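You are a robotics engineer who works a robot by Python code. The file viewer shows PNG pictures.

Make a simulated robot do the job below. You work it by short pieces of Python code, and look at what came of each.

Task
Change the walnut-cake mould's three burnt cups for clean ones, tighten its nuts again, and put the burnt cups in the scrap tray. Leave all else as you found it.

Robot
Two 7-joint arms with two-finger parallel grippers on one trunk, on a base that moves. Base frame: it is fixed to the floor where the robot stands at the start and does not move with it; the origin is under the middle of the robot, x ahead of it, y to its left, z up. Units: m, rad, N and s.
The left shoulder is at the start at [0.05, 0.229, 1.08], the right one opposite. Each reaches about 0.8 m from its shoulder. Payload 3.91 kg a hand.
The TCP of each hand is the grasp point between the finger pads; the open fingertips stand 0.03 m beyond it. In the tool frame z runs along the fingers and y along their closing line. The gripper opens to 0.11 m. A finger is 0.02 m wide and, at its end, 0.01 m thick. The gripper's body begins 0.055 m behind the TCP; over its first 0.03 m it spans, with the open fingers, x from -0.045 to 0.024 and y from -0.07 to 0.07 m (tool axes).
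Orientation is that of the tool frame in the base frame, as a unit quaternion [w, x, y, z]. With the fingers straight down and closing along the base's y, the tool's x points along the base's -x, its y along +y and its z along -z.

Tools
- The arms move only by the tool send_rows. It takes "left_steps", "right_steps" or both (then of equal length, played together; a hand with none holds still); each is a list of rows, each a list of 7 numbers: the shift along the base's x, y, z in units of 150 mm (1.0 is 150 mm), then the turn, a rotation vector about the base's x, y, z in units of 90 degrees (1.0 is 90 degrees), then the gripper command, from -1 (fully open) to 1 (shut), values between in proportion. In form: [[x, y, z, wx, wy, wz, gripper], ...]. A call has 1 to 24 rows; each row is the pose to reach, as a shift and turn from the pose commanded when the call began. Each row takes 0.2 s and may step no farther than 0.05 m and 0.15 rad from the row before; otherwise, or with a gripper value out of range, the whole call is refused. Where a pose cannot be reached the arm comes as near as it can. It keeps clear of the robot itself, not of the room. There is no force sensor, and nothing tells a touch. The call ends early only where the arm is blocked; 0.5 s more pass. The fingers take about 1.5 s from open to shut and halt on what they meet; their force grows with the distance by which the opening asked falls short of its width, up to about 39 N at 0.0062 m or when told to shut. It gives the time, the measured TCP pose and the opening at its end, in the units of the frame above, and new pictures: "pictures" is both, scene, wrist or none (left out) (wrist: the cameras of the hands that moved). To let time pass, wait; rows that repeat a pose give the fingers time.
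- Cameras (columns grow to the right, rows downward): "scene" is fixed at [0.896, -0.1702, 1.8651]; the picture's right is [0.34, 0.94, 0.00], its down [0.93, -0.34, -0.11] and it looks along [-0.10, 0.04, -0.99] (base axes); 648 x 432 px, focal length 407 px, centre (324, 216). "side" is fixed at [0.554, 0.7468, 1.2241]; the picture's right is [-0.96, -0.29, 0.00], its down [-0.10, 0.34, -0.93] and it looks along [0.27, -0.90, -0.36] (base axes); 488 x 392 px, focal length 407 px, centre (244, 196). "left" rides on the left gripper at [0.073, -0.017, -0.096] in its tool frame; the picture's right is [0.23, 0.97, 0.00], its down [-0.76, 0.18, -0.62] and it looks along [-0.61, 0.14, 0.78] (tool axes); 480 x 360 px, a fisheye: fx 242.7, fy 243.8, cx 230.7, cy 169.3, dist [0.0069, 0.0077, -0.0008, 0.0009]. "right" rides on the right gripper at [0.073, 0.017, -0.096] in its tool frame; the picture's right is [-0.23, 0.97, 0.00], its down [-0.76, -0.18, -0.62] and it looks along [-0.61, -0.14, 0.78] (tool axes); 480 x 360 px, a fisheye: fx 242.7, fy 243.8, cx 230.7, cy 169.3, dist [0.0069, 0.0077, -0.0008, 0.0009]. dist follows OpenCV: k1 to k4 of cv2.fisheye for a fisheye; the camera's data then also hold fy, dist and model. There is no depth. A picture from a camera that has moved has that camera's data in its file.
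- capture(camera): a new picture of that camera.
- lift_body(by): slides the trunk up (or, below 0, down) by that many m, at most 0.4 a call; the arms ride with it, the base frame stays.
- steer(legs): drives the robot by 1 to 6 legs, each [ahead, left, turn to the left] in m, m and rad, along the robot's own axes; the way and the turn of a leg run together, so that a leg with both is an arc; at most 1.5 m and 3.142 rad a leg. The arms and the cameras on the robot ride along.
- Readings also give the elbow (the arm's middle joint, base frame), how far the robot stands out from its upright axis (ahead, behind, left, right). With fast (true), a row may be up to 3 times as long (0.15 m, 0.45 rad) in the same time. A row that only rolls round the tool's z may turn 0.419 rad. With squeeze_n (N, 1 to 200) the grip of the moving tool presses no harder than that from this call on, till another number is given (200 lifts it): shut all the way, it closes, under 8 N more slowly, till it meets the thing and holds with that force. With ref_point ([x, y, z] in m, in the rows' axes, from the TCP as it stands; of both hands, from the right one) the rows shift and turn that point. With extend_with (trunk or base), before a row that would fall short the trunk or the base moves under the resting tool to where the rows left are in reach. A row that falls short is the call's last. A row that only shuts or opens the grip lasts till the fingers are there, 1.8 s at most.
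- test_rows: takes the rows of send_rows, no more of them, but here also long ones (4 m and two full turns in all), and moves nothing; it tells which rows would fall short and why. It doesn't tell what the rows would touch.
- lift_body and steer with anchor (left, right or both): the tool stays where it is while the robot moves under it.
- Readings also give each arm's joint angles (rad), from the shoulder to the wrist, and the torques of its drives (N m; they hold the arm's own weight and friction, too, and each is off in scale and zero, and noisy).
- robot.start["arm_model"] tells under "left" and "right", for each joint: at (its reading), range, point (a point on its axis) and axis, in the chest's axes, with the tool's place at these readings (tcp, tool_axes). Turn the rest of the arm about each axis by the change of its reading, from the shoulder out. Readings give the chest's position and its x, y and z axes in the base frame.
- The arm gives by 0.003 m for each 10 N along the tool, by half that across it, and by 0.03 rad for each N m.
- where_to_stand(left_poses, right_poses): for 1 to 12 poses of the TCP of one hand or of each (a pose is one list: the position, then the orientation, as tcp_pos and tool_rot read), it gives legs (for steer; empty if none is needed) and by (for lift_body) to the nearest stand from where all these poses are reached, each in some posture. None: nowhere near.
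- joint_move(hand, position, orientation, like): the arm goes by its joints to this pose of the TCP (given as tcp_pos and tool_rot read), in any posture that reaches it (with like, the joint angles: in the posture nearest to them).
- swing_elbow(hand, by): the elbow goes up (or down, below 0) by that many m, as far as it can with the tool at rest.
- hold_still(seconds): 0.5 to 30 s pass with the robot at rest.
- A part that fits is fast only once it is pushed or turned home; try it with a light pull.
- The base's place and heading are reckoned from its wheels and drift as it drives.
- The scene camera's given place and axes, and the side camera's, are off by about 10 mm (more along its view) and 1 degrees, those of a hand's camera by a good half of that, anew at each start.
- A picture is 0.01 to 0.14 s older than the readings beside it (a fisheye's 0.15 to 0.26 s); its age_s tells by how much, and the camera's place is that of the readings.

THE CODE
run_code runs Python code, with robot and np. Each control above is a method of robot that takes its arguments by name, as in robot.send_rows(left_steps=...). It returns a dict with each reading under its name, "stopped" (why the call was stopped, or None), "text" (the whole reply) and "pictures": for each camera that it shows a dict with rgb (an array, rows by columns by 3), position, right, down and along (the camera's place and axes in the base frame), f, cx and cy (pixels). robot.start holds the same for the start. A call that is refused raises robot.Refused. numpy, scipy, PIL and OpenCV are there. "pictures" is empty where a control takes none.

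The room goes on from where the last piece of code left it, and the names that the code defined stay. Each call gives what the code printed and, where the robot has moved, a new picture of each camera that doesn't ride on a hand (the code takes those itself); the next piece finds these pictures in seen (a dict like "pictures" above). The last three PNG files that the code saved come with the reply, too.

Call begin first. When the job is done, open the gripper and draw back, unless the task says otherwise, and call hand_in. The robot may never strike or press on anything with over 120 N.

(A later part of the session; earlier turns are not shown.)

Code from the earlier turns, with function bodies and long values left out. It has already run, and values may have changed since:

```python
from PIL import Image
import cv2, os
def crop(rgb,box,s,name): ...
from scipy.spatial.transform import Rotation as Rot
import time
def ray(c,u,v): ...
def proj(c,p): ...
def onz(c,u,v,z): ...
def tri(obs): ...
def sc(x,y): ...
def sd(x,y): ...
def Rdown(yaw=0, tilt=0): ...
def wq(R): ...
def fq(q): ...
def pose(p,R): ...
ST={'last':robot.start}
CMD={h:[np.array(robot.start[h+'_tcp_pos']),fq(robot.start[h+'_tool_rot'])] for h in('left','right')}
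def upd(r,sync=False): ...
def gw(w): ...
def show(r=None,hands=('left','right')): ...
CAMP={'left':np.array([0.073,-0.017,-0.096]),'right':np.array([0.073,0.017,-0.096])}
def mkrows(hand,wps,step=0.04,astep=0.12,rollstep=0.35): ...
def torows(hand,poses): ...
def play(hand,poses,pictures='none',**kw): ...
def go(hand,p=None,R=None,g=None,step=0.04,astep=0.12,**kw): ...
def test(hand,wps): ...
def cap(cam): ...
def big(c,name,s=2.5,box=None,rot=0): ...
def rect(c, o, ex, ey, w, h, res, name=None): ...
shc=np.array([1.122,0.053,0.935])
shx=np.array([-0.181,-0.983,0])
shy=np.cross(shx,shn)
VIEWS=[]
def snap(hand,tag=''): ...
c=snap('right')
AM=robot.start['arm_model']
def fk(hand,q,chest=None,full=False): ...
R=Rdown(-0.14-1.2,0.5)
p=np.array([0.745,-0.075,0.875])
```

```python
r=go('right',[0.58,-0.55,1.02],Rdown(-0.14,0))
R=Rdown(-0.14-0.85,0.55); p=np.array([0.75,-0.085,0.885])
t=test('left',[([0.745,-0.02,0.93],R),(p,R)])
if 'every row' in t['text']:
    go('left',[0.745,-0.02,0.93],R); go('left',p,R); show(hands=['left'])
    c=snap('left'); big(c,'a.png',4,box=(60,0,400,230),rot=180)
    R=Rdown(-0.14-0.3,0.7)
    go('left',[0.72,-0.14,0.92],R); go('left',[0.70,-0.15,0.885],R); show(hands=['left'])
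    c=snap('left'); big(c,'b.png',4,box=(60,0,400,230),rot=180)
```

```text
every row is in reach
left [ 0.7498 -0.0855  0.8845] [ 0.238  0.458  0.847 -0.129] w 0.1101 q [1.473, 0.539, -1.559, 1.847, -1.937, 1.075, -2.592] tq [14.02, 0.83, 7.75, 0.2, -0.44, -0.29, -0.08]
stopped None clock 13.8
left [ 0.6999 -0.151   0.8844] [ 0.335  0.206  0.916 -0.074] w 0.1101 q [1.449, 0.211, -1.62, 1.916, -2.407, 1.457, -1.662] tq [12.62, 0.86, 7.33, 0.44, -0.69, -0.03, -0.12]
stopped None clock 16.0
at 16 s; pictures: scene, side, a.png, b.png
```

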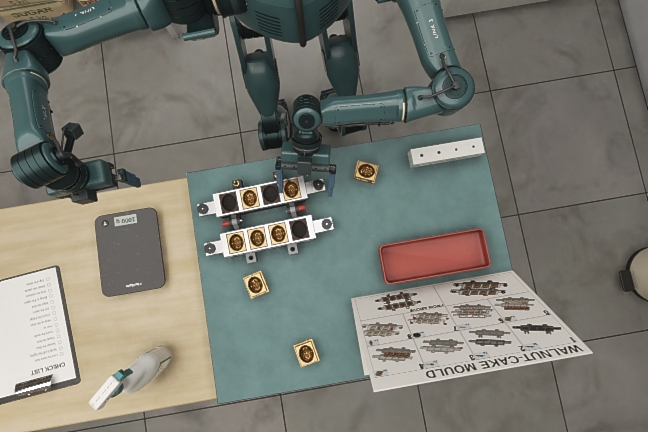

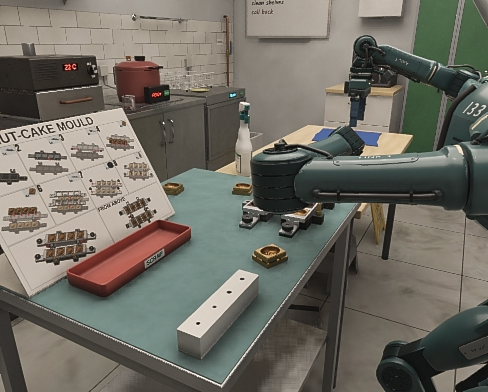

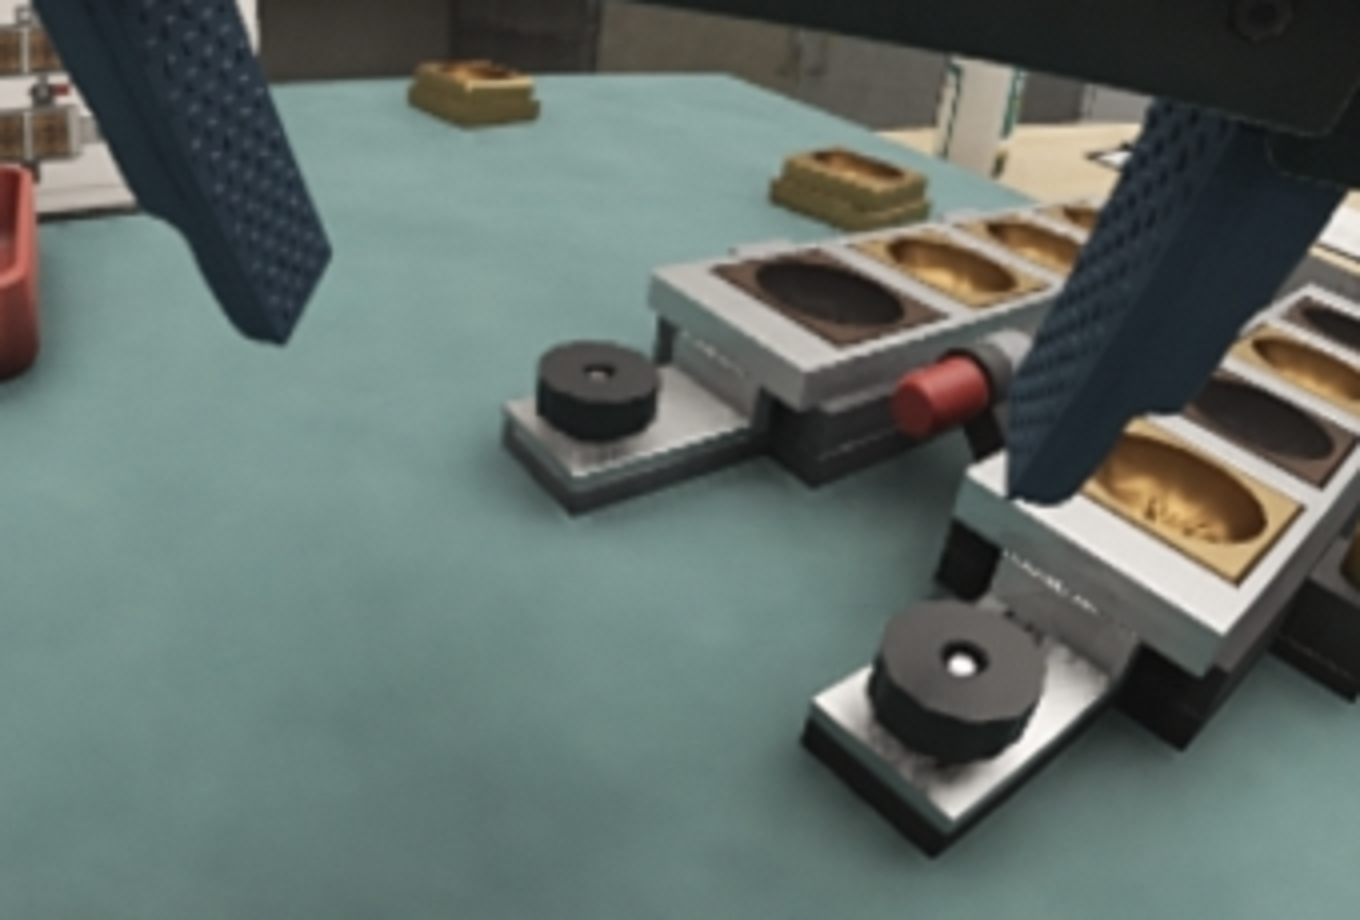

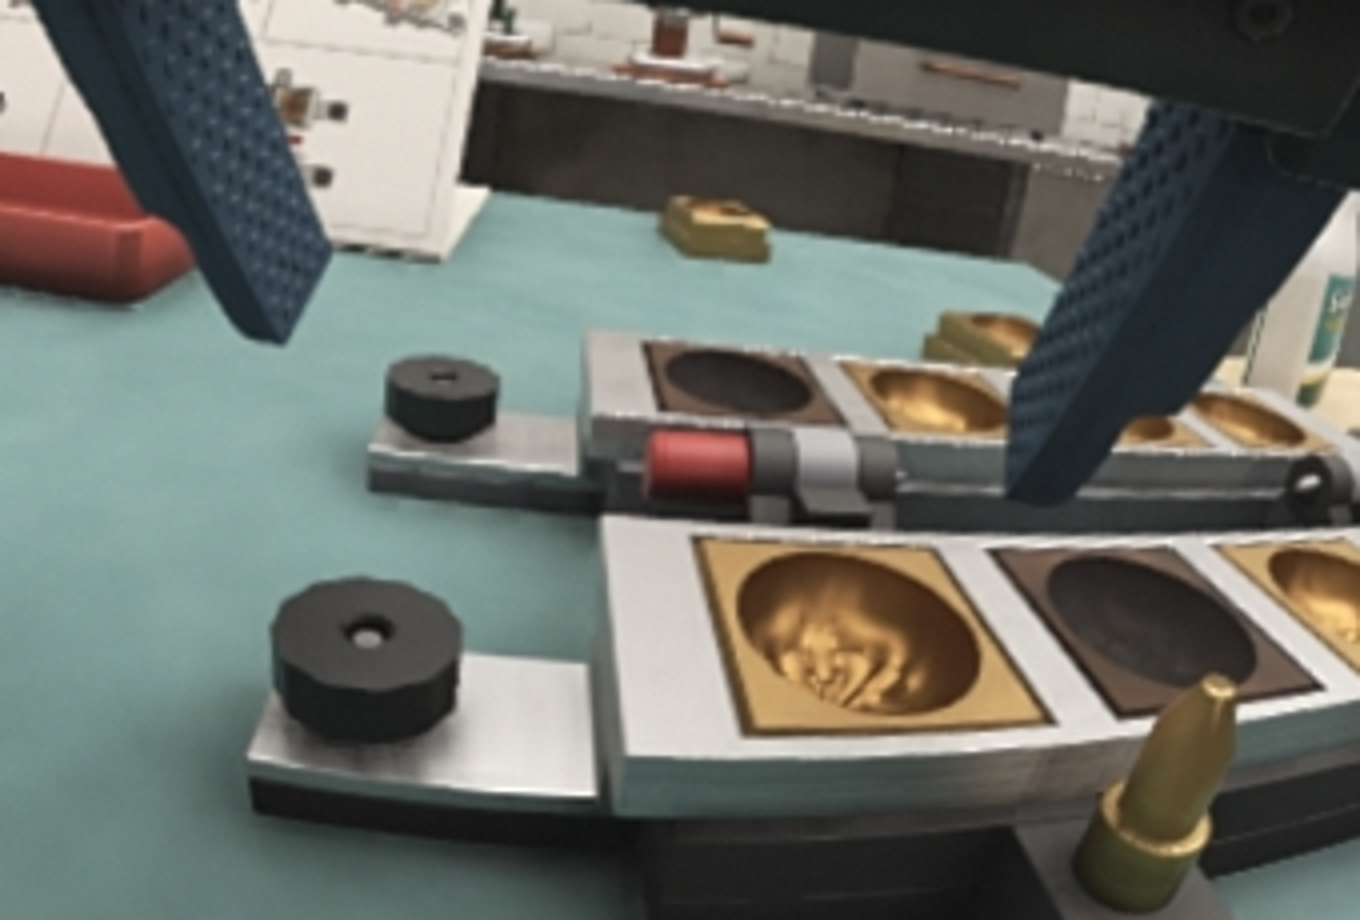

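```python
go('left',[0.70,-0.15,0.94])
ids=[]
for p,yaw,tilt in [([0.76,-0.14,0.915],-0.14,0),([0.76,-0.20,0.915],-0.14,0),([0.73,-0.18,0.915],-1.1,0),([0.78,-0.15,0.96],0.7,0),([0.74,-0.16,0.915],1.43,0),([0.72,-0.16,0.915],2.3,0),([0.73,-0.18,0.915],3.0,0),([0.72,-0.16,0.96],3.8,0)]:
    r=go('left',p,Rdown(yaw,tilt))
    if r['stopped']: break
    c=snap('left','cal'); ids.append(c['id']); print(c['id'],c['tcp']-p,(fq(c['rot'])*Rdown(yaw,tilt).inv()).as_rotvec(),r['left_joint angles'],r['chest position'])
def sheet(ids,name,cols=3,s=1.0,box=(0,0,480,240)):
    w,h=int((box[2]-box[0])*s),int((box[3]-box[1])*s)
    im=Image.new('RGB',(w*cols,h*((len(ids)+cols-1)//cols)))
    for k,i in enumerate(ids):
        im.paste(Image.fromarray(VIEWS[i]['rgb']).crop(box).resize((w,h),Image.BICUBIC).rotate(180),((k%cols)*w,(k//cols)*h))
    im.save(name)
sheet(ids,'a.png')
```

```text
4 [-0.0002 -0.0017 -0.0015] [-0.002   0.0001 -0.0062] [1.511, 0.031, -1.389, 1.162, -1.695, 1.71, -2.009] [0.265, -0.0202, 1.0804]
5 [ 0.0013 -0.0014 -0.0018] [ 0.      0.     -0.0062] [1.543, -0.202, -1.407, 0.84, -1.703, 1.677, -2.093] [0.2651, -0.02, 1.0804]
6 [ 0.0003 -0.0019  0.    ] [-0.0045  0.0004 -0.0011] [1.539, -0.073, -1.433, 1.126, -1.658, 1.682, -2.889] [0.265, -0.0202, 1.0804]
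7 [-0.0014 -0.0012 -0.001 ] [-0.0038 -0.0014  0.0042] [1.604, -0.044, -1.354, 0.984, -1.663, 1.763, -1.255] [0.2642, -0.0198, 1.0783]
8 [-0.0003 -0.0001 -0.0002] [ 0.0009 -0.0072  0.002 ] [1.499, -0.019, -1.363, 1.178, -1.724, 1.733, -0.372] [0.2642, -0.0186, 1.0754]
9 [-0.0002 -0.0004  0.0001] [ 0.0038 -0.0061  0.0011] [1.475, -0.01, -1.344, 1.26, -1.737, 1.761, 0.562] [0.2636, -0.0195, 1.0789]
10 [ 0.0006 -0.0006  0.0005] [ 0.0039 -0.0023 -0.0026] [1.477, -0.091, -1.328, 1.126, -1.772, 1.758, 1.203] [0.2638, -0.0198, 1.0789]
11 [-0.0003 -0.0017 -0.0006] [ 0.0025 -0.0012 -0.0029] [1.581, -0.012, -1.351, 1.243, -1.635, 1.784, 2.066] [0.264, -0.0207, 1.0804]
at 32 s; pictures: scene, side, a.png
```

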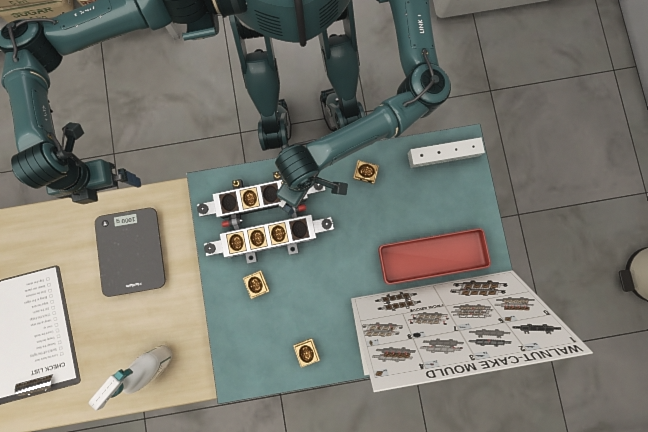

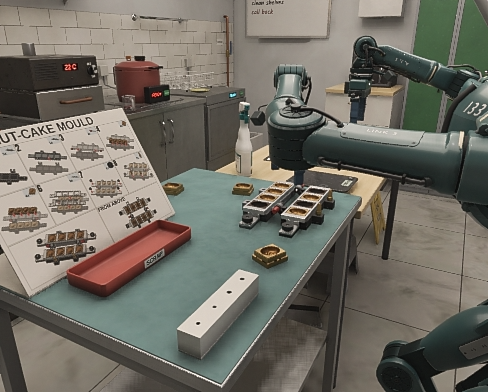

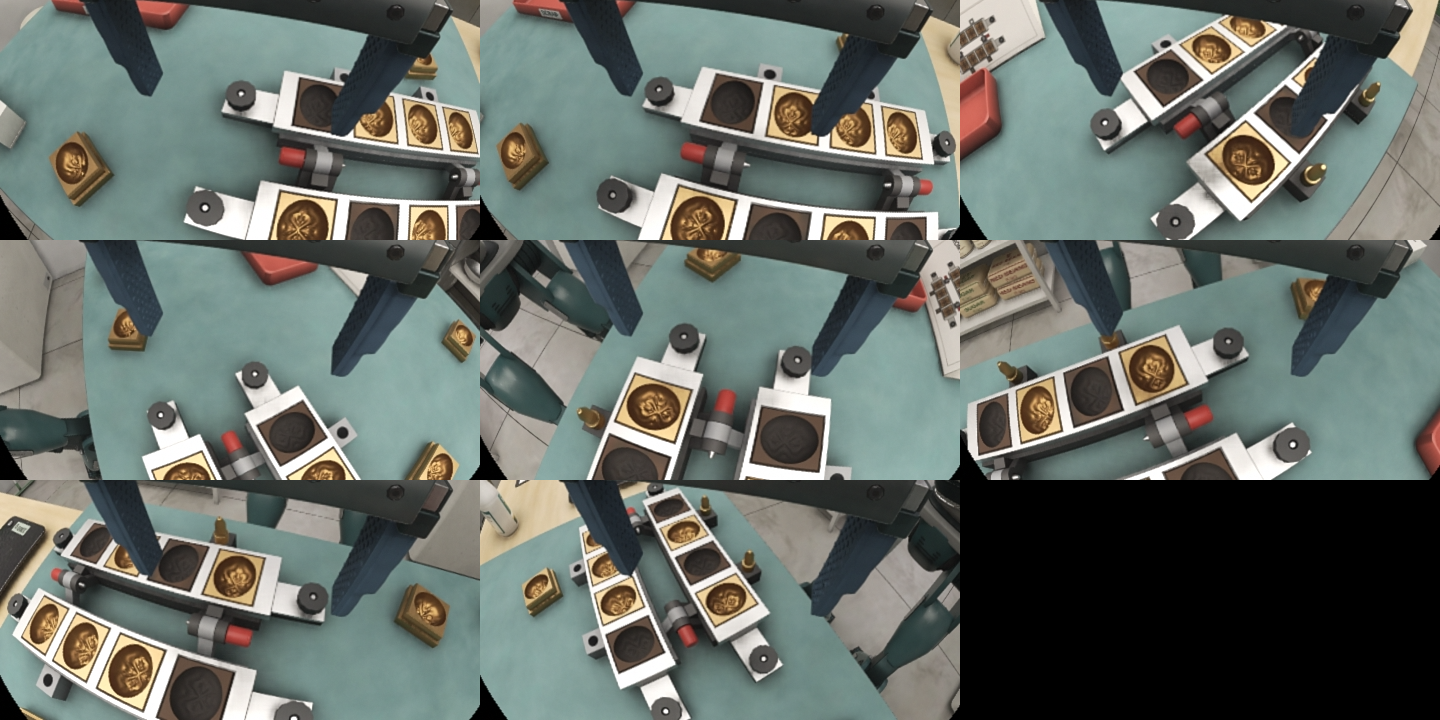

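```python
print(ST['last']['left_tcp_pos'],ST['last']['left_tool_rot'])
for i in range(3):
    r=upd(robot.hold_still(seconds=1.0)); print(r['left_tcp_pos'],r['left_tool_rot'],r['chest position'],r['right_tcp_pos'],r['robot x, y, heading'],r['left_joint torques'])
c=snap('left','cal')
go('left',[0.72,-0.05,1.0],Rdown(2.0)); go('left',[0.70,0.12,1.02],Rdown(-0.14))
go('right',[0.70,-0.38,0.97],Rdown(-0.14))
ids=[]
for p,yaw,tilt in [([0.74,-0.38,0.915],-0.14,0),([0.77,-0.27,0.915],-0.14,0),([0.72,-0.30,0.95],0.3,0),([0.76,-0.37,0.96],-0.9,0),([0.72,-0.39,0.915],-1.7,0),([0.71,-0.36,0.915],-2.5,0),([0.71,-0.33,0.915],-3.3,0),([0.70,-0.33,0.96],-4.1,0),([0.73,-0.30,0.915],-4.85,0)]:
    r=go('right',p,Rdown(yaw,tilt))
    if r['stopped']: break
    r=upd(robot.hold_still(seconds=0.5))
    c=snap('right','cal'); ids.append(c['id']); print(c['id'],c['tcp']-p,(fq(c['rot'])*Rdown(yaw,tilt).inv()).as_rotvec(),r['right_joint angles'],r['chest position'])
sheet(ids,'a.png')
```

```text
[0.7197, -0.1617, 0.9594] [-0.001, 0.947, 0.322, 0.001]
[0.7195, -0.1617, 0.9594] [-0.001, 0.947, 0.321, 0.001] [0.2637, -0.0205, 1.0807] [0.5806, -0.5514, 1.0216] [0.2655, -0.0209, -0.166] [15.23, 0.77, 6.64, -0.11, -0.12, 0.08, -0.12]
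[0.7195, -0.1616, 0.9595] [-0.001, 0.947, 0.321, 0.001] [0.2637, -0.0205, 1.0807] [0.5805, -0.5515, 1.0216] [0.2655, -0.0209, -0.166] [15.32, 1.19, 6.75, -0.13, -0.1, 0.06, -0.13]
[0.7195, -0.1616, 0.9595] [-0.001, 0.947, 0.321, 0.001] [0.2637, -0.0205, 1.0807] [0.5806, -0.5515, 1.0216] [0.2655, -0.0209, -0.166] [15.31, 1.01, 6.71, -0.05, -0.1, 0.09, -0.13]
13 [-0.0005 -0.0014  0.0016] [ 0.0037 -0.0043 -0.0042] [1.663, 0.826, -1.632, 1.463, -1.51, 1.583, -2.524] [0.2633, -0.0189, 1.0807]
14 [ 0.0012 -0.0007 -0.0009] [ 0.0037 -0.0043 -0.0042] [1.66, 0.552, -1.637, 1.384, -1.492, 1.562, -2.33] [0.2632, -0.0189, 1.0805]
15 [0.0006 0.0008 0.002 ] [ 0.0003 -0.002  -0.0029] [1.717, 0.735, -1.59, 1.618, -1.459, 1.644, -2.716] [0.2632, -0.0189, 1.0805]
16 [ 0.0019 -0.0007  0.0001] [-0.0027  0.0035  0.004 ] [1.752, 0.728, -1.639, 1.339, -1.45, 1.658, -1.796] [0.2643, -0.0199, 1.0804]
17 [ 0.0007 -0.0003  0.001 ] [-0.0011  0.0043  0.0004] [1.733, 0.888, -1.714, 1.543, -1.468, 1.56, -0.958] [0.2647, -0.0193, 1.0764]
18 [ 0.0021 -0.0013  0.0007] [-0.0013  0.0038 -0.0006] [1.733, 0.873, -1.707, 1.625, -1.466, 1.557, -0.056] [0.2647, -0.0193, 1.0764]
19 [0.     0.0003 0.002 ] [-0.002   0.0002 -0.0017] [1.745, 0.82, -1.724, 1.66, -1.456, 1.536, 0.826] [0.2638, -0.0192, 1.077]
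20 [ 0.0005 -0.0008  0.0002] [-0.0009 -0.0018  0.0025] [1.827, 0.838, -1.707, 1.684, -1.398, 1.607, 1.634] [0.2646, -0.0197, 1.0818]
21 [ 0.0005 -0.0004  0.0005] [-0.0039  0.0045 -0.0025] [1.768, 0.705, -1.777, 1.585, -1.421, 1.497, 2.409] [0.2641, -0.0194, 1.08]
at 65 s; pictures: scene, side, a.png
```

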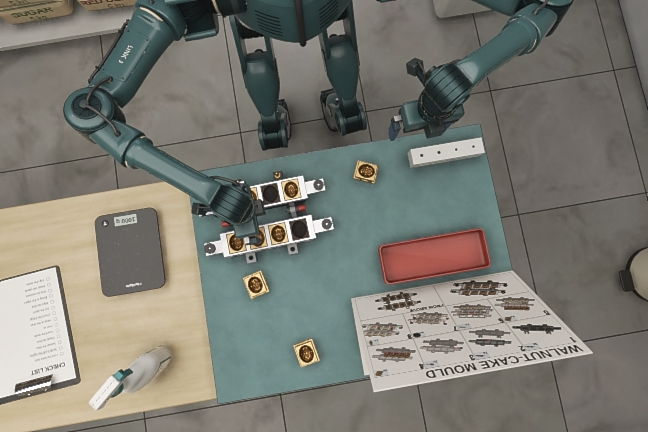

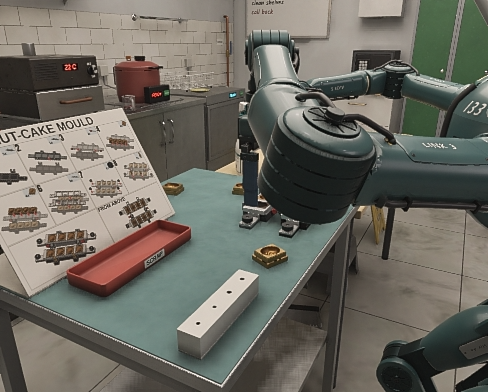

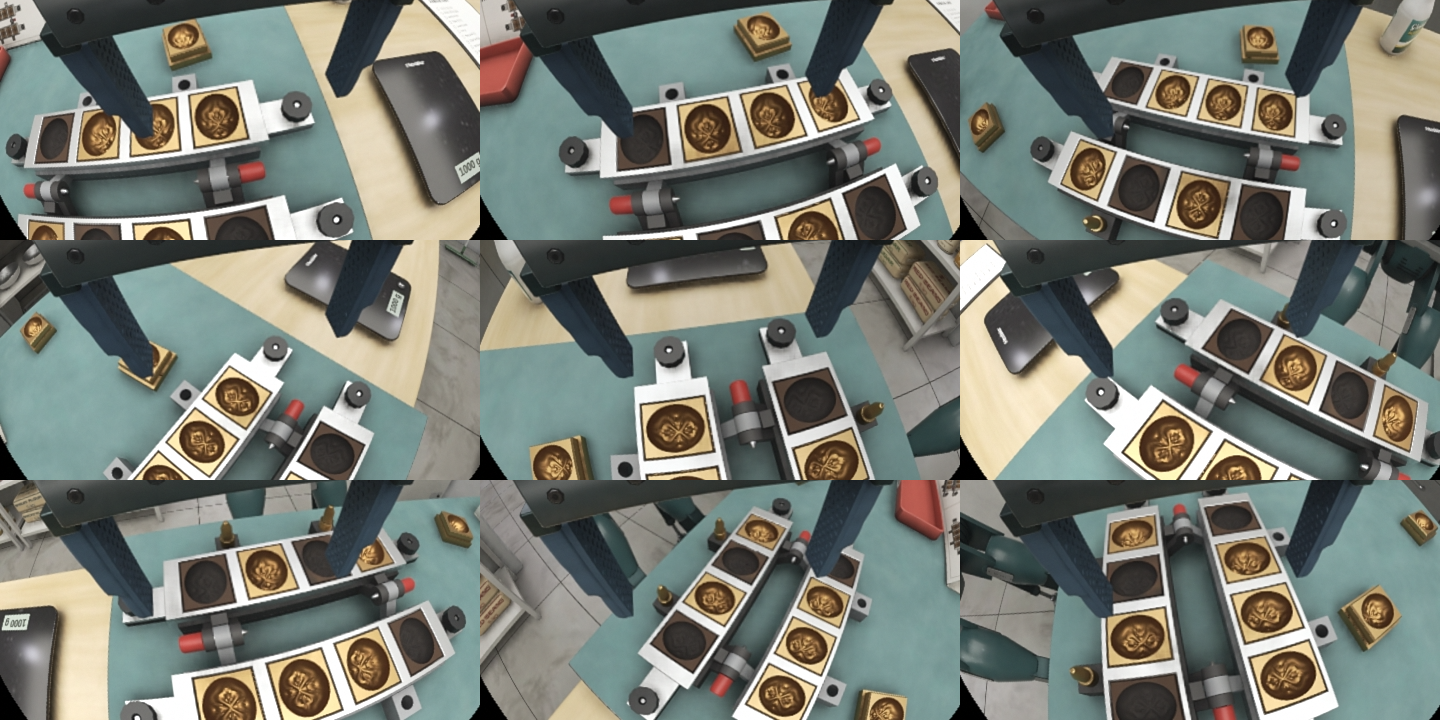

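```python
from PIL import ImageDraw
def topview(c,z,ctr,yaw,w=0.40,h=0.22,res=0.0003,grid=0.01):
    ex=np.array([np.sin(yaw),-np.cos(yaw),0]); ey=-np.array([np.cos(yaw),np.sin(yaw),0])
    im=rect(c,[ctr[0],ctr[1],z],ex,ey,w,h,res)
    return im
ctr=[0.739,-0.276]
Image.fromarray(topview(VIEWS[15],0.826,ctr,-0.139)).save('a.png')
Image.fromarray(topview(VIEWS[19],0.826,ctr,-0.139)).save('b.png')
Image.fromarray(topview(VIEWS[10],0.826,ctr,-0.139)).save('c.png')
```

```text
at 65 s; pictures: a.png, b.png, c.png
```

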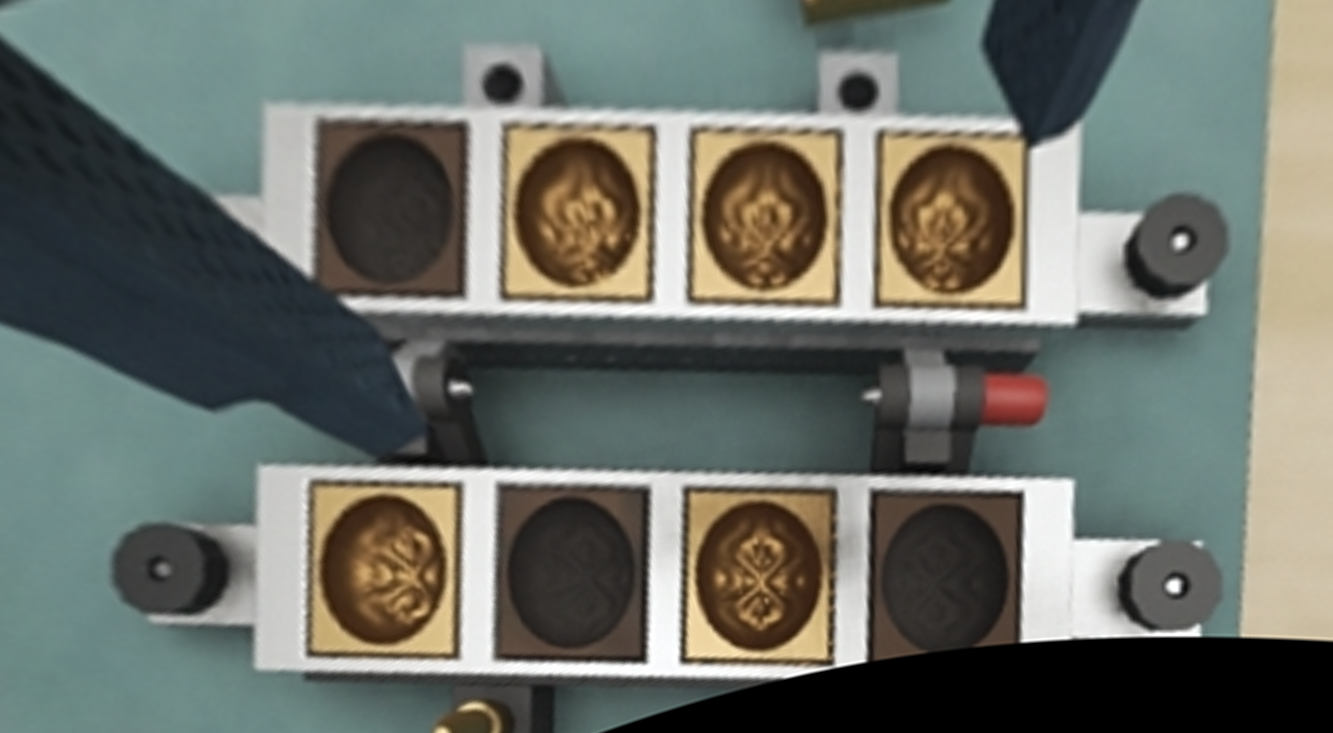

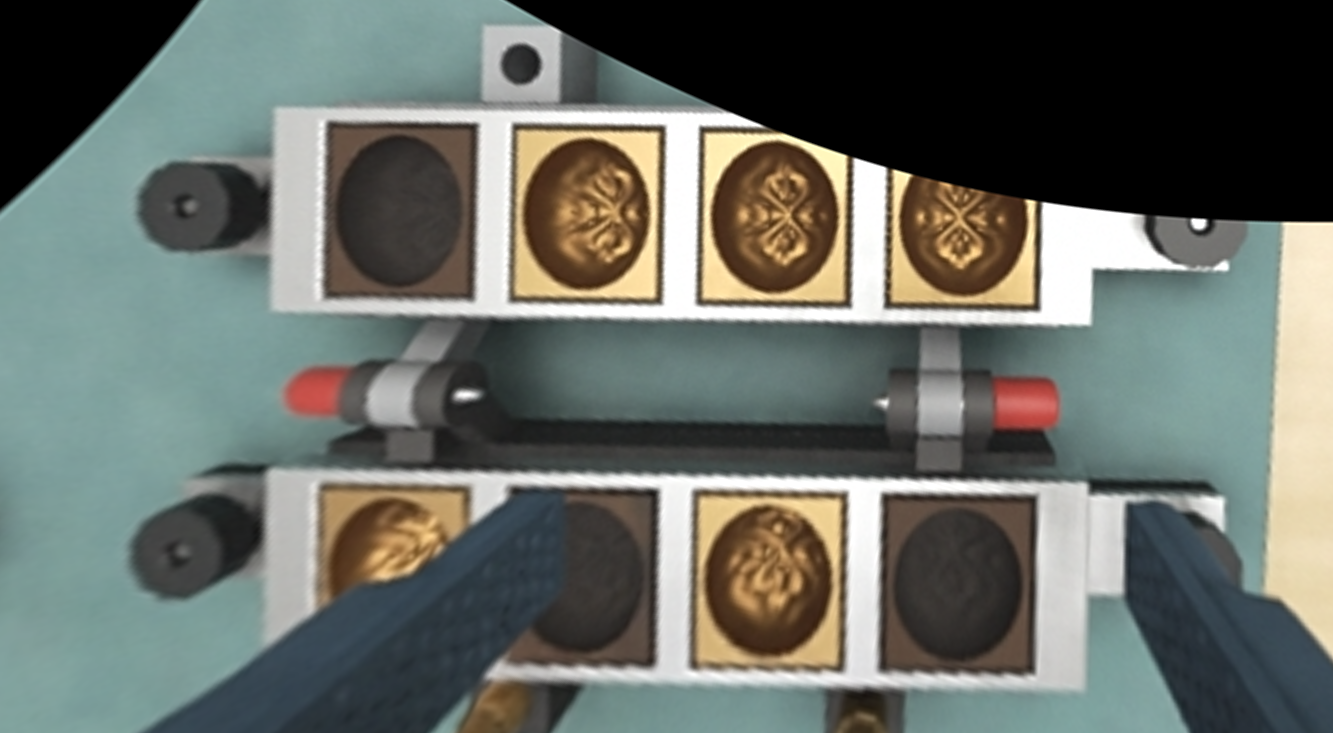

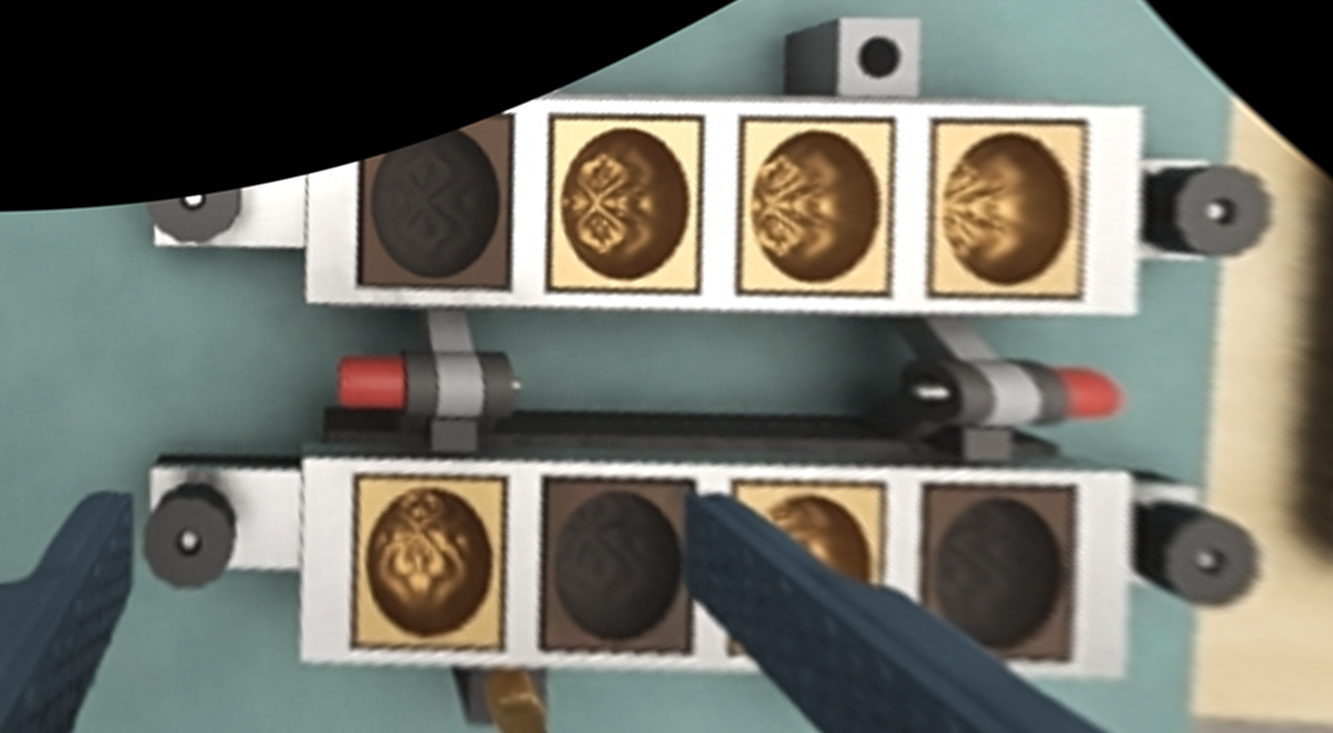

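```python
from scipy.optimize import least_squares
from scipy.ndimage import map_coordinates, gaussian_filter
def camR(c): 
    M=np.stack([c['right'],c['down'],c['along']],1); return Rot.from_matrix(M)
NOM={}
for hd in('left','right'):
    V=[c for c in VIEWS if c['hand']==hd]
    Rm=Rot.concatenate([fq(c['rot']).inv()*camR(c) for c in V]).mean()
    T=np.array([(camR(c)*Rm.inv()).inv().apply(c['position']-c['tcp']) for c in V])
    print(hd,Rm.as_matrix(),T.mean(0),T.std(0))
    NOM[hd]=(T.mean(0),Rm)
MOUNT={hd:(NOM[hd][0].copy(),NOM[hd][1]) for hd in NOM}
def toolpose(c):
    t,Rm=NOM[c['hand']]; R=camR(c)*Rm.inv(); return np.array(c['position'])-R.apply(t),R
def mkcam(c,p,R):
    d=dict(c); M=R.as_matrix(); d['position']=p; d['right'],d['down'],d['along']=M[:,0],M[:,1],M[:,2]; return d
def cal(c,tp=None):
    p,R=tp or toolpose(c); t,Rm=MOUNT[c['hand']]
    return mkcam(c,p+R.apply(t),R*Rm)
def toolcam(c):
    t,Rm=MOUNT[c['hand']]; return mkcam(c,t,Rm)
def boxpts(x,y,z,n=6):
    g=np.array(np.meshgrid(np.linspace(*x,n),np.linspace(*y,n),np.linspace(*z,n))).reshape(3,-1).T; return g
def handmask(c,margin=5):
    tc=toolcam(c); m=np.zeros((360,480),np.uint8); w=c['width']/2
    for s in(1,-1):
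        for z0,z1,th in[(0.0,0.03,0.011),(-0.03,0.003,0.02),(-0.06,-0.03,0.024)]:
            uv=proj(tc,boxpts((-0.011,0.011),(s*w,s*(w+th)),(z0,z1),3)); cv2.fillConvexPoly(m,cv2.convexHull(uv.astype(np.int32)),1)
    for y0 in np.arange(-0.075,0.07,0.015):
        uv=proj(tc,boxpts((-0.03,0.02),(y0,y0+0.015),(-0.12,-0.055),3)); cv2.fillConvexPoly(m,cv2.convexHull(uv.astype(np.int32)),1)
    m[240:]=1
    Y,X=np.mgrid[:360,:480]; m[np.hypot(X-c['cx'],Y-c['cy'])>255]=1
    m=cv2.dilate(m,np.ones((2*margin+1,)*2,np.uint8)); m[:3]=1;m[:,:3]=1;m[:,-3:]=1
    return m
def gray(c,wt=(0.3,0.4,0.3)):
    return (c['rgb'].astype(float)@np.array(wt))
def findedges(c,cam,Pw,Nw,rng=4,thr=6,img=None,mask=None,pol=None):
    # Pw points, Nw unit normals (towards the bright side if pol==1); returns idx, uv of found edge, normal
    img=gray(c) if img is None else img
    mask=handmask(c) if mask is None else mask
    uv=proj(cam,Pw[0]); uvt=proj(cam,Pw[0]+Pw[1]*1e-4); uvn=proj(cam,Pw[0]+Nw*1e-4)
    t=uvt-uv; t/=np.linalg.norm(t,axis=1,keepdims=True)+1e-12
    n=np.stack([-t[:,1],t[:,0]],1); n*=np.sign(((uvn-uv)*n).sum(1))[:,None]
    H,W=img.shape
    ok=(uv[:,0]>2)&(uv[:,0]<W-3)&(uv[:,1]>2)&(uv[:,1]<H-3)
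    ok[ok]=mask[uv[ok,1].round().astype(int),uv[ok,0].round().astype(int)]==0
    idx=np.where(ok)[0]
    if len(idx)==0: return idx,np.zeros((0,2)),np.zeros((0,2))
    s=np.arange(-rng-1,rng+1.01,0.25)
    prof=0
    for k in(-1,0,1):
        q=uv[idx,None,:]+s[None,:,None]*n[idx,None,:]+k*0.8*t[idx,None,:]
        prof=prof+map_coordinates(img,[q[...,1],q[...,0]],order=3,mode='nearest')/3
    g=(prof[:,4:]-prof[:,:-4]); ss=s[2:-2]
    pl=np.ones(len(uv)) if pol is None else np.broadcast_to(pol,(len(uv),))
    g=np.where(pl[idx,None]==0,np.abs(g),g*pl[idx,None])
    j=np.argmax(g*np.exp(-0.5*(ss/(rng*1.2))**2),1); good=(j>0)&(j<len(ss)-1)&(g[np.arange(len(j)),j]>thr)
    j=np.clip(j,1,len(ss)-2); ar=np.arange(len(j))
    a,b,d=g[ar,j-1],g[ar,j],g[ar,j+1]; off=np.clip(0.5*(a-d)/np.minimum(a-2*b+d,-1e-6),-2,2)
    e=ss[j]+off*0.25
    return idx[good],(uv[idx]+e[:,None]*n[idx])[good],n[idx][good]
def rectpts(cx,cy,hx,hy,z,nx,ny,inward=True,fr=0.8):
    Pp=[];T=[];N=[]; sg=-1 if inward else 1
    for s in(1,-1):
        for a in np.linspace(-fr,fr,ny): Pp.append([cx+s*hx,cy+a*hy,z]);T.append([0,1,0]);N.append([sg*s,0,0])
        for a in np.linspace(-fr,fr,nx): Pp.append([cx+a*hx,cy+s*hy,z]);T.append([1,0,0]);N.append([0,sg*s,0])
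    return np.array(Pp,float),np.array(T,float),np.array(N,float)
def ellpts(cx,cy,ax,ay,z,n):
    a=np.linspace(0,2*np.pi,n,endpoint=False)
    Pp=np.stack([cx+ax*np.cos(a),cy+ay*np.sin(a),np.full(n,z)],1); T=np.stack([-ax*np.sin(a),ay*np.cos(a),0*a],1);T/=np.linalg.norm(T,axis=1,keepdims=True)
    return Pp,T,np.stack([T[:,1],-T[:,0],0*a],1)
def cat(L): return tuple(np.concatenate([l[i] for l in L]) for i in range(3))
def framemodel(d,cx=0,cy=0):
    # d: L,W,pitch,wx,wy
    L=[rectpts(cx,cy,d[1]/2,d[0]/2,0,6,30,True,0.9)]
    for k in range(4): L.append(rectpts(cx,cy+(k-1.5)*d[2],d[3]/2,d[4]/2,0,8,8,False))
    return cat(L)
def mouldmodel(d):
    a=framemodel(d,-d[5]/2); b=framemodel(d,d[5]/2,d[6])
    b[0][:,2]+=d[7]
    return cat([a,b])
def overlay(c,cam,Pw,name,s=3,box=(0,0,480,240),found=None,rot=180):
    im=Image.fromarray(c['rgb']).crop(box); im=im.resize((int(im.width*s),int(im.height*s)),Image.BICUBIC); dr=ImageDraw.Draw(im)
    for pts,col in((proj(cam,Pw),(255,0,0)),(found,(0,255,0))):
        if pts is None: continue
        for u,v in pts:
            x,y=(u-box[0]+.5)*s,(v-box[1]+.5)*s; dr.ellipse([x-1.2,y-1.2,x+1.2,y+1.2],fill=col)
    im=im.rotate(rot)
    if name: im.save(name)
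    return im
dims=np.array([0.245,0.061,0.056,0.052,0.046,0.108,0,0])
def fitview(c,cam0,model,p0,R0,rngs=(12,8,5,3,2),free=(0,1,2,3,4,5),img=None,mask=None,pol=None,thr=8,prior=None):
    Pm,Tm,Nm=model; x=np.zeros(6); free=list(free)
    img=gray(c) if img is None else img; mask=handmask(c) if mask is None else mask
    def ps(y):
        x=np.zeros(6); x[free]=y; return p0+x[:3],Rot.from_rotvec(x[3:])*R0
    y=np.zeros(len(free)); pr=np.array(prior if prior is not None else [0.02]*3+[0.05]*3)[free]
    for rg in rngs:
        p,R=ps(y); idx,uv,n=findedges(c,cam0,(R.apply(Pm)+p,R.apply(Tm)),R.apply(Nm),rg,thr,img,mask,pol)
        def f(y):
            p,R=ps(y); return np.concatenate([((proj(cam0,R.apply(Pm[idx])+p)-uv)*n).sum(1),y/pr])
        so=least_squares(f,y,loss='cauchy',f_scale=max(0.4,rg/5),x_scale=pr); y=so.x
    res=so.fun[:len(idx)]
    return ps(y)+(dict(idx=idx,uv=uv,n=n,res=res,med=float(np.median(np.abs(res))),N=len(idx)),)
CALV=[c for c in VIEWS if c['tag']=='cal' and c['id']!=12]
FIT={}
for c in CALV:
    p0=np.array([0.7405,-0.279 if c['hand']=='right' else -0.289,0.826])
    best=None
    for dx,dy in[(0,0),(0,0.008),(0,-0.008),(0.006,0),(-0.006,0)]:
        p,R,inf=fitview(c,cal(c),mouldmodel(dims),p0+[dx,dy,0],Rot.from_euler('z',-0.157),rngs=(7,5,3,2))
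        sco=(np.abs(inf['res'])<0.7).sum()
        if best is None or sco>best[0]: best=(sco,p,R,inf)
    sco,p,R,inf=best; FIT[c['id']]=(p,R,inf)
    print(c['id'],c['hand'],p,R.as_rotvec(),inf['N'],sco,round(inf['med'],2))
for i,nm in((15,'a.png'),(10,'b.png')):
    c=VIEWS[i];p,R,inf=FIT[i]; overlay(c,cal(c),R.apply(mouldmodel(dims)[0])+p,nm,found=inf['uv'])
```

```text
left [[ 0.2275 -0.7615 -0.6069]
 [ 0.9738  0.1779  0.1418]
 [-0.     -0.6232  0.782 ]] [ 0.0727 -0.0169 -0.0963] [0.0012 0.0007 0.0009]
right [[-0.2264 -0.7622 -0.6064]
 [ 0.974  -0.1767 -0.1416]
 [ 0.0008 -0.6228  0.7824]] [ 0.0725  0.0172 -0.0956] [0.001  0.001  0.0011]
4 left [ 0.7315 -0.2933  0.8193] [ 0.01   -0.0391 -0.1552] 163 143 0.22
5 left [ 0.7322 -0.2889  0.8206] [ 0.007  -0.0544 -0.1541] 188 171 0.23
6 left [ 0.7372 -0.28    0.8262] [ 0.0097 -0.0074 -0.1545] 221 189 0.26
7 left [ 0.7442 -0.2799  0.8333] [-0.11   -0.042  -0.1721] 44 37 0.14
8 left [ 0.7308 -0.2829  0.8272] [-0.012   0.0063 -0.1435] 85 75 0.18
9 left [ 0.7324 -0.2875  0.827 ] [-0.0096  0.0431 -0.1551] 139 109 0.26
10 left [ 0.7317 -0.2885  0.8283] [-0.0088 -0.0128 -0.1515] 317 265 0.25
11 left [ 0.7353 -0.2867  0.8263] [ 0.0024 -0.0079 -0.1515] 331 321 0.27
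13 right [ 0.7319 -0.2726  0.829 ] [ 0.0025 -0.0083 -0.1541] 236 188 0.29
14 right [ 0.7308 -0.276   0.8292] [ 0.0011 -0.009  -0.1545] 256 203 0.22
15 right [ 0.7305 -0.2754  0.8264] [ 0.004  -0.0028 -0.1557] 344 295 0.23
16 right [ 0.7322 -0.2743  0.8266] [ 0.0078 -0.0126 -0.155 ] 162 136 0.21
17 right [ 0.733  -0.275   0.8276] [ 0.0025  0.0002 -0.1563] 145 117 0.25
18 right [ 0.73   -0.2772  0.8281] [-0.005   0.0085 -0.159 ] 255 204 0.25
19 right [ 0.7298 -0.2789  0.8278] [-0.0055  0.004  -0.1554] 308 255 0.19
20 right [ 0.7278 -0.2756  0.8262] [-0.0037  0.005  -0.156 ] 348 303 0.23
21 right [ 0.7299 -0.2769  0.8292] [ 0.001   0.0033 -0.1576] 340 276 0.27
at 65 s; pictures: a.png, b.png
```

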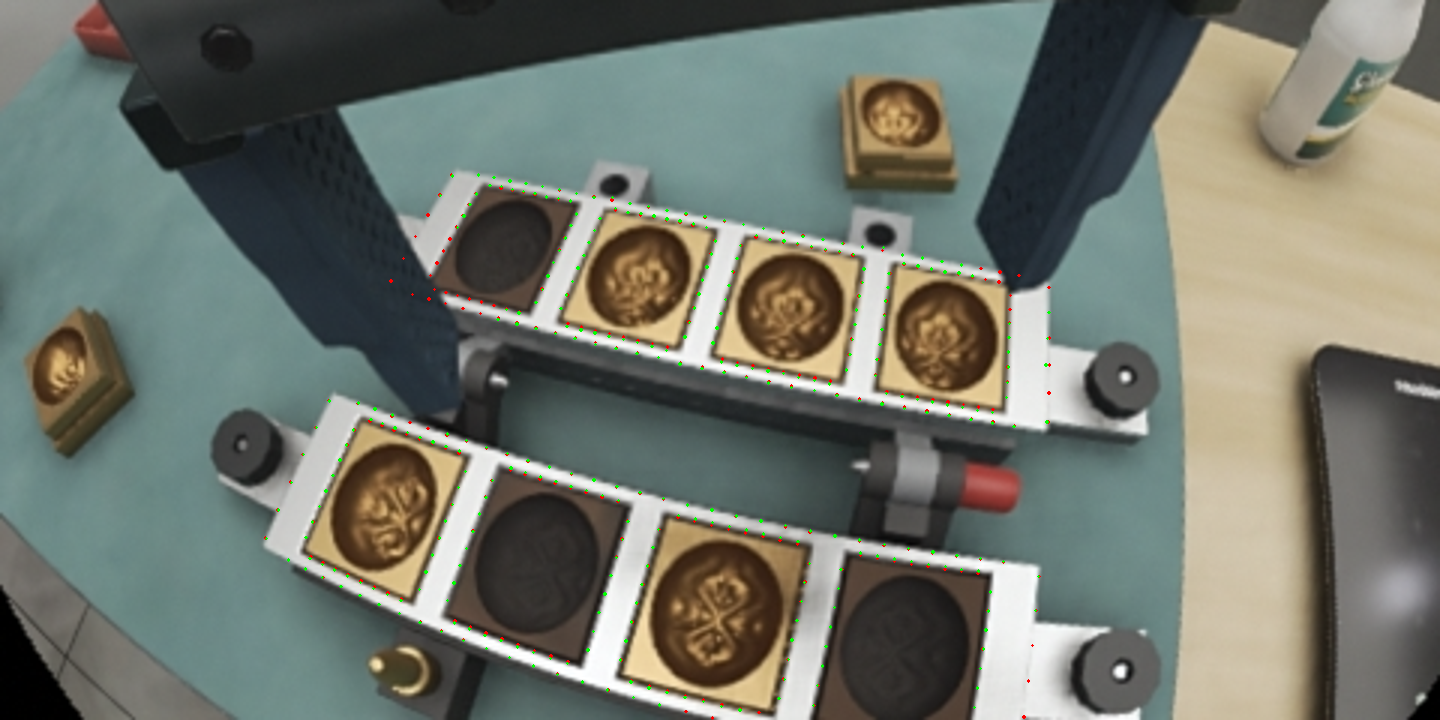

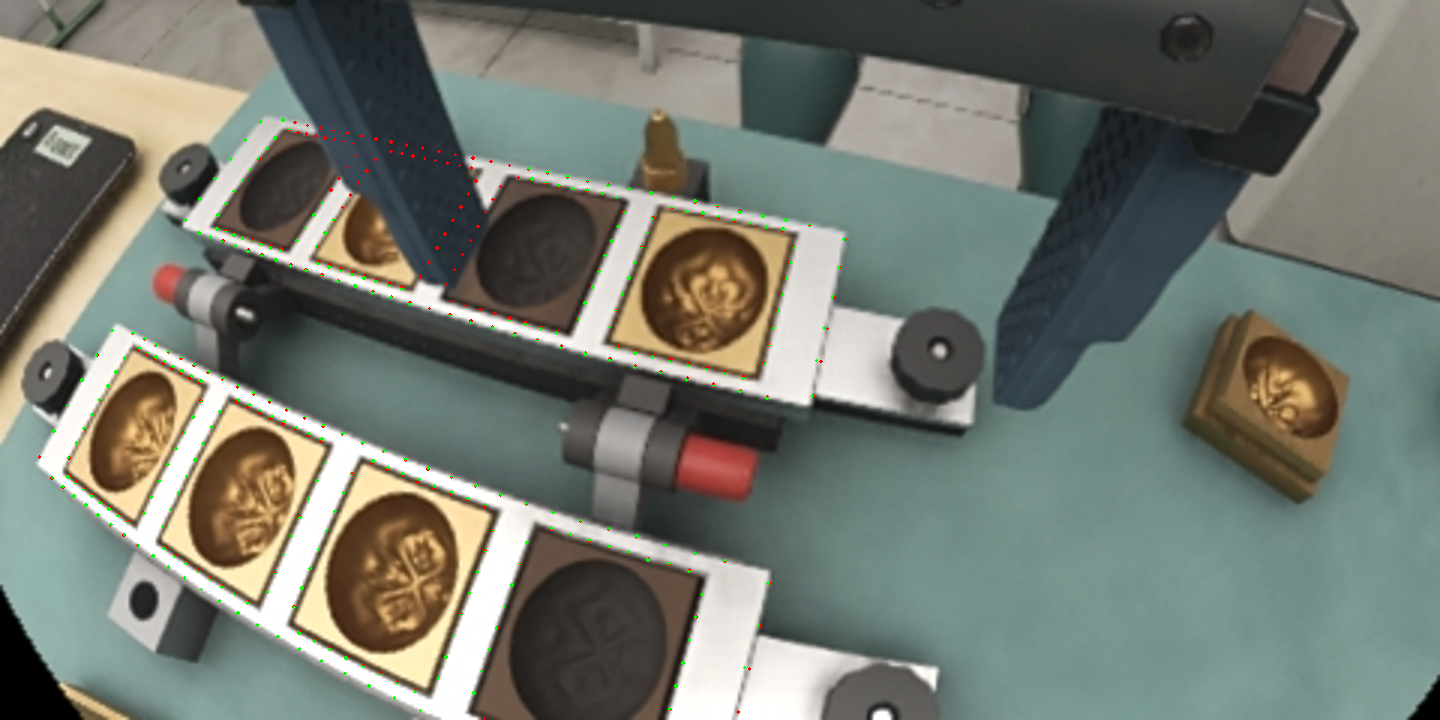

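```python
def BA(views,src='cam',sp=0.0008,sr=0.003,iters=2,armoff=True,verbose=True):
    global dims
    n=len(views); mp0=np.array([0.731,-0.278,0.827]); mR0=Rot.from_euler('z',-0.155)
    base=[]
    for c in views:
        if src=='cam': base.append(toolpose(c))
        elif src=='tcp': base.append((c['tcp'],fq(c['rot'])))
        else: base.append(c['cmd'])
    def unpack(x):
        d=dims0+x[:8]; mp=mp0+x[8:11]; mR=Rot.from_rotvec(x[11:14])*mR0
        mo={}
        for k,hd in enumerate(('left','right')):
            y=x[14+6*k:20+6*k]; mo[hd]=(NOM[hd][0]+y[:3],Rot.from_rotvec(y[3:])*NOM[hd][1])
        cams=[];tps=[]
        for i,c in enumerate(views):
            y=x[29+6*i:35+6*i]; p=base[i][0]+y[:3]+(x[26:29] if c['hand']=='left' else 0); R=Rot.from_rotvec(y[3:])*base[i][1]
            t,Rm=mo[c['hand']]; cams.append(mkcam(c,p+R.apply(t),R*Rm)); tps.append((p,R))
        return d,mp,mR,mo,cams,tps
    dims0=dims.copy()
    pr=np.array([0.005]*6+[0.001,0.001]+[0.05]*3+[0.01,0.01,0.05]+([0.006]*3+[0.012]*3)*2+[0.002 if armoff else 1e-5]*3+([sp]*3+[sr]*3)*n)
    x=np.zeros(len(pr)); obs=[(FIT[c['id']][2]['idx'],FIT[c['id']][2]['uv'],FIT[c['id']][2]['n']) for c in views]
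    from scipy.sparse import lil_matrix
    for it in range(iters):
        def f(x):
            d,mp,mR,mo,cams,_=unpack(x); Pw=mR.apply(mouldmodel(d)[0])+mp
            r=np.concatenate([((proj(cm,Pw[i])-uv)*nn).sum(1) for cm,(i,uv,nn) in zip(cams,obs)])
            r=np.sign(r)*np.sqrt(0.4**2*np.log1p((r/0.4)**2))
            return np.concatenate([r/0.7,x/pr])
        tot=sum(len(o[0]) for o in obs); J=np.zeros((tot+len(x),len(x)),bool); J[:tot,:29]=1; k=0
        for i,o in enumerate(obs): J[k:k+len(o[0]),29+6*i:35+6*i]=1; k+=len(o[0])
        J[tot:]=np.eye(len(x),dtype=bool)
        from scipy.optimize._numdiff import approx_derivative
        so=least_squares(f,x,jac=lambda x:approx_derivative(f,x,method='2-point',abs_step=1e-6,sparsity=J).toarray(),x_scale=pr,max_nfev=40); x=so.x
        d,mp,mR,mo,cams,tps=unpack(x); Pm,Tm,Nm=mouldmodel(d)
        obs=[findedges(c,cm,(mR.apply(Pm)+mp,mR.apply(Tm)),mR.apply(Nm),2,8) for c,cm in zip(views,cams)]
    dv=x[29:].reshape(-1,6); cov=np.linalg.inv(so.jac.T@so.jac); sg=np.sqrt(np.diag(cov))
    if verbose:
        print(src,'cost',so.cost,'dims',d,'\n mould',mp,mR.as_rotvec(),'\n mounts',x[14:20],x[20:26],'\n sig',sg[14:26],'\n leftoff',x[26:29],'\n view rms',np.sqrt((dv**2).mean(0)))
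    return d,mp,mR,mo,cams,tps,dv
t0=time.time()
out={}
for src in('cam','tcp','cmd'): out[src]=BA(CALV,src,sp=0.001,sr=0.003)
print(time.time()-t0)
```

```text
cam cost 158.39144153898738 dims [ 0.2359  0.0593  0.0541  0.0516  0.0446  0.1041 -0.      0.0001] 
 mould [ 0.7307 -0.278   0.8337] [-0.      0.0003 -0.1588] 
 mounts [-0.001  -0.0008  0.0003  0.0096 -0.0067  0.0051] [-0.0021 -0.0016  0.0006  0.0044  0.0038  0.0032] 
 sig [0.0006 0.0006 0.0043 0.0017 0.0018 0.0055 0.0005 0.0005 0.0043 0.0013 0.0014 0.0055] 
 leftoff [-0.0017  0.0019  0.0003] 
 view rms [0.0009 0.0011 0.0007 0.001  0.0012 0.0021]
tcp cost 179.14762170942214 dims [ 0.2342  0.0589  0.0537  0.0512  0.0443  0.1034 -0.      0.0001] 
 mould [ 0.7303 -0.2785  0.8346] [ 0.0008  0.     -0.1624] 
 mounts [-0.0009  0.0012  0.0009  0.0104 -0.0065  0.0087] [-0.0023 -0.0016  0.0013  0.0045  0.0036  0.0068] 
 sig [0.0006 0.0006 0.0043 0.0017 0.0018 0.0055 0.0005 0.0005 0.0043 0.0013 0.0014 0.0055] 
 leftoff [-0.0007  0.0017  0.0004] 
 view rms [0.001  0.0018 0.0006 0.0014 0.0013 0.0024]
cmd cost 182.26086352081728 dims [ 0.2336  0.0587  0.0535  0.051   0.0441  0.1031 -0.      0.    ] 
 mould [ 0.7294 -0.278   0.8355] [ 0.0004  0.     -0.1596] 
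 mounts [-0.0015  0.0006  0.0011  0.0122 -0.0069  0.0076] [-0.0024 -0.0017  0.0002  0.0032  0.0031  0.005 ] 
 sig [0.0006 0.0006 0.0043 0.0017 0.0018 0.0055 0.0005 0.0005 0.0043 0.0013 0.0014 0.0055] 
 leftoff [-0.0016  0.0004  0.0003] 
 view rms [0.0009 0.0017 0.0005 0.0015 0.0016 0.0023]
41.720144748687744
at 65 s; pictures: none, as the robot has not moved
```

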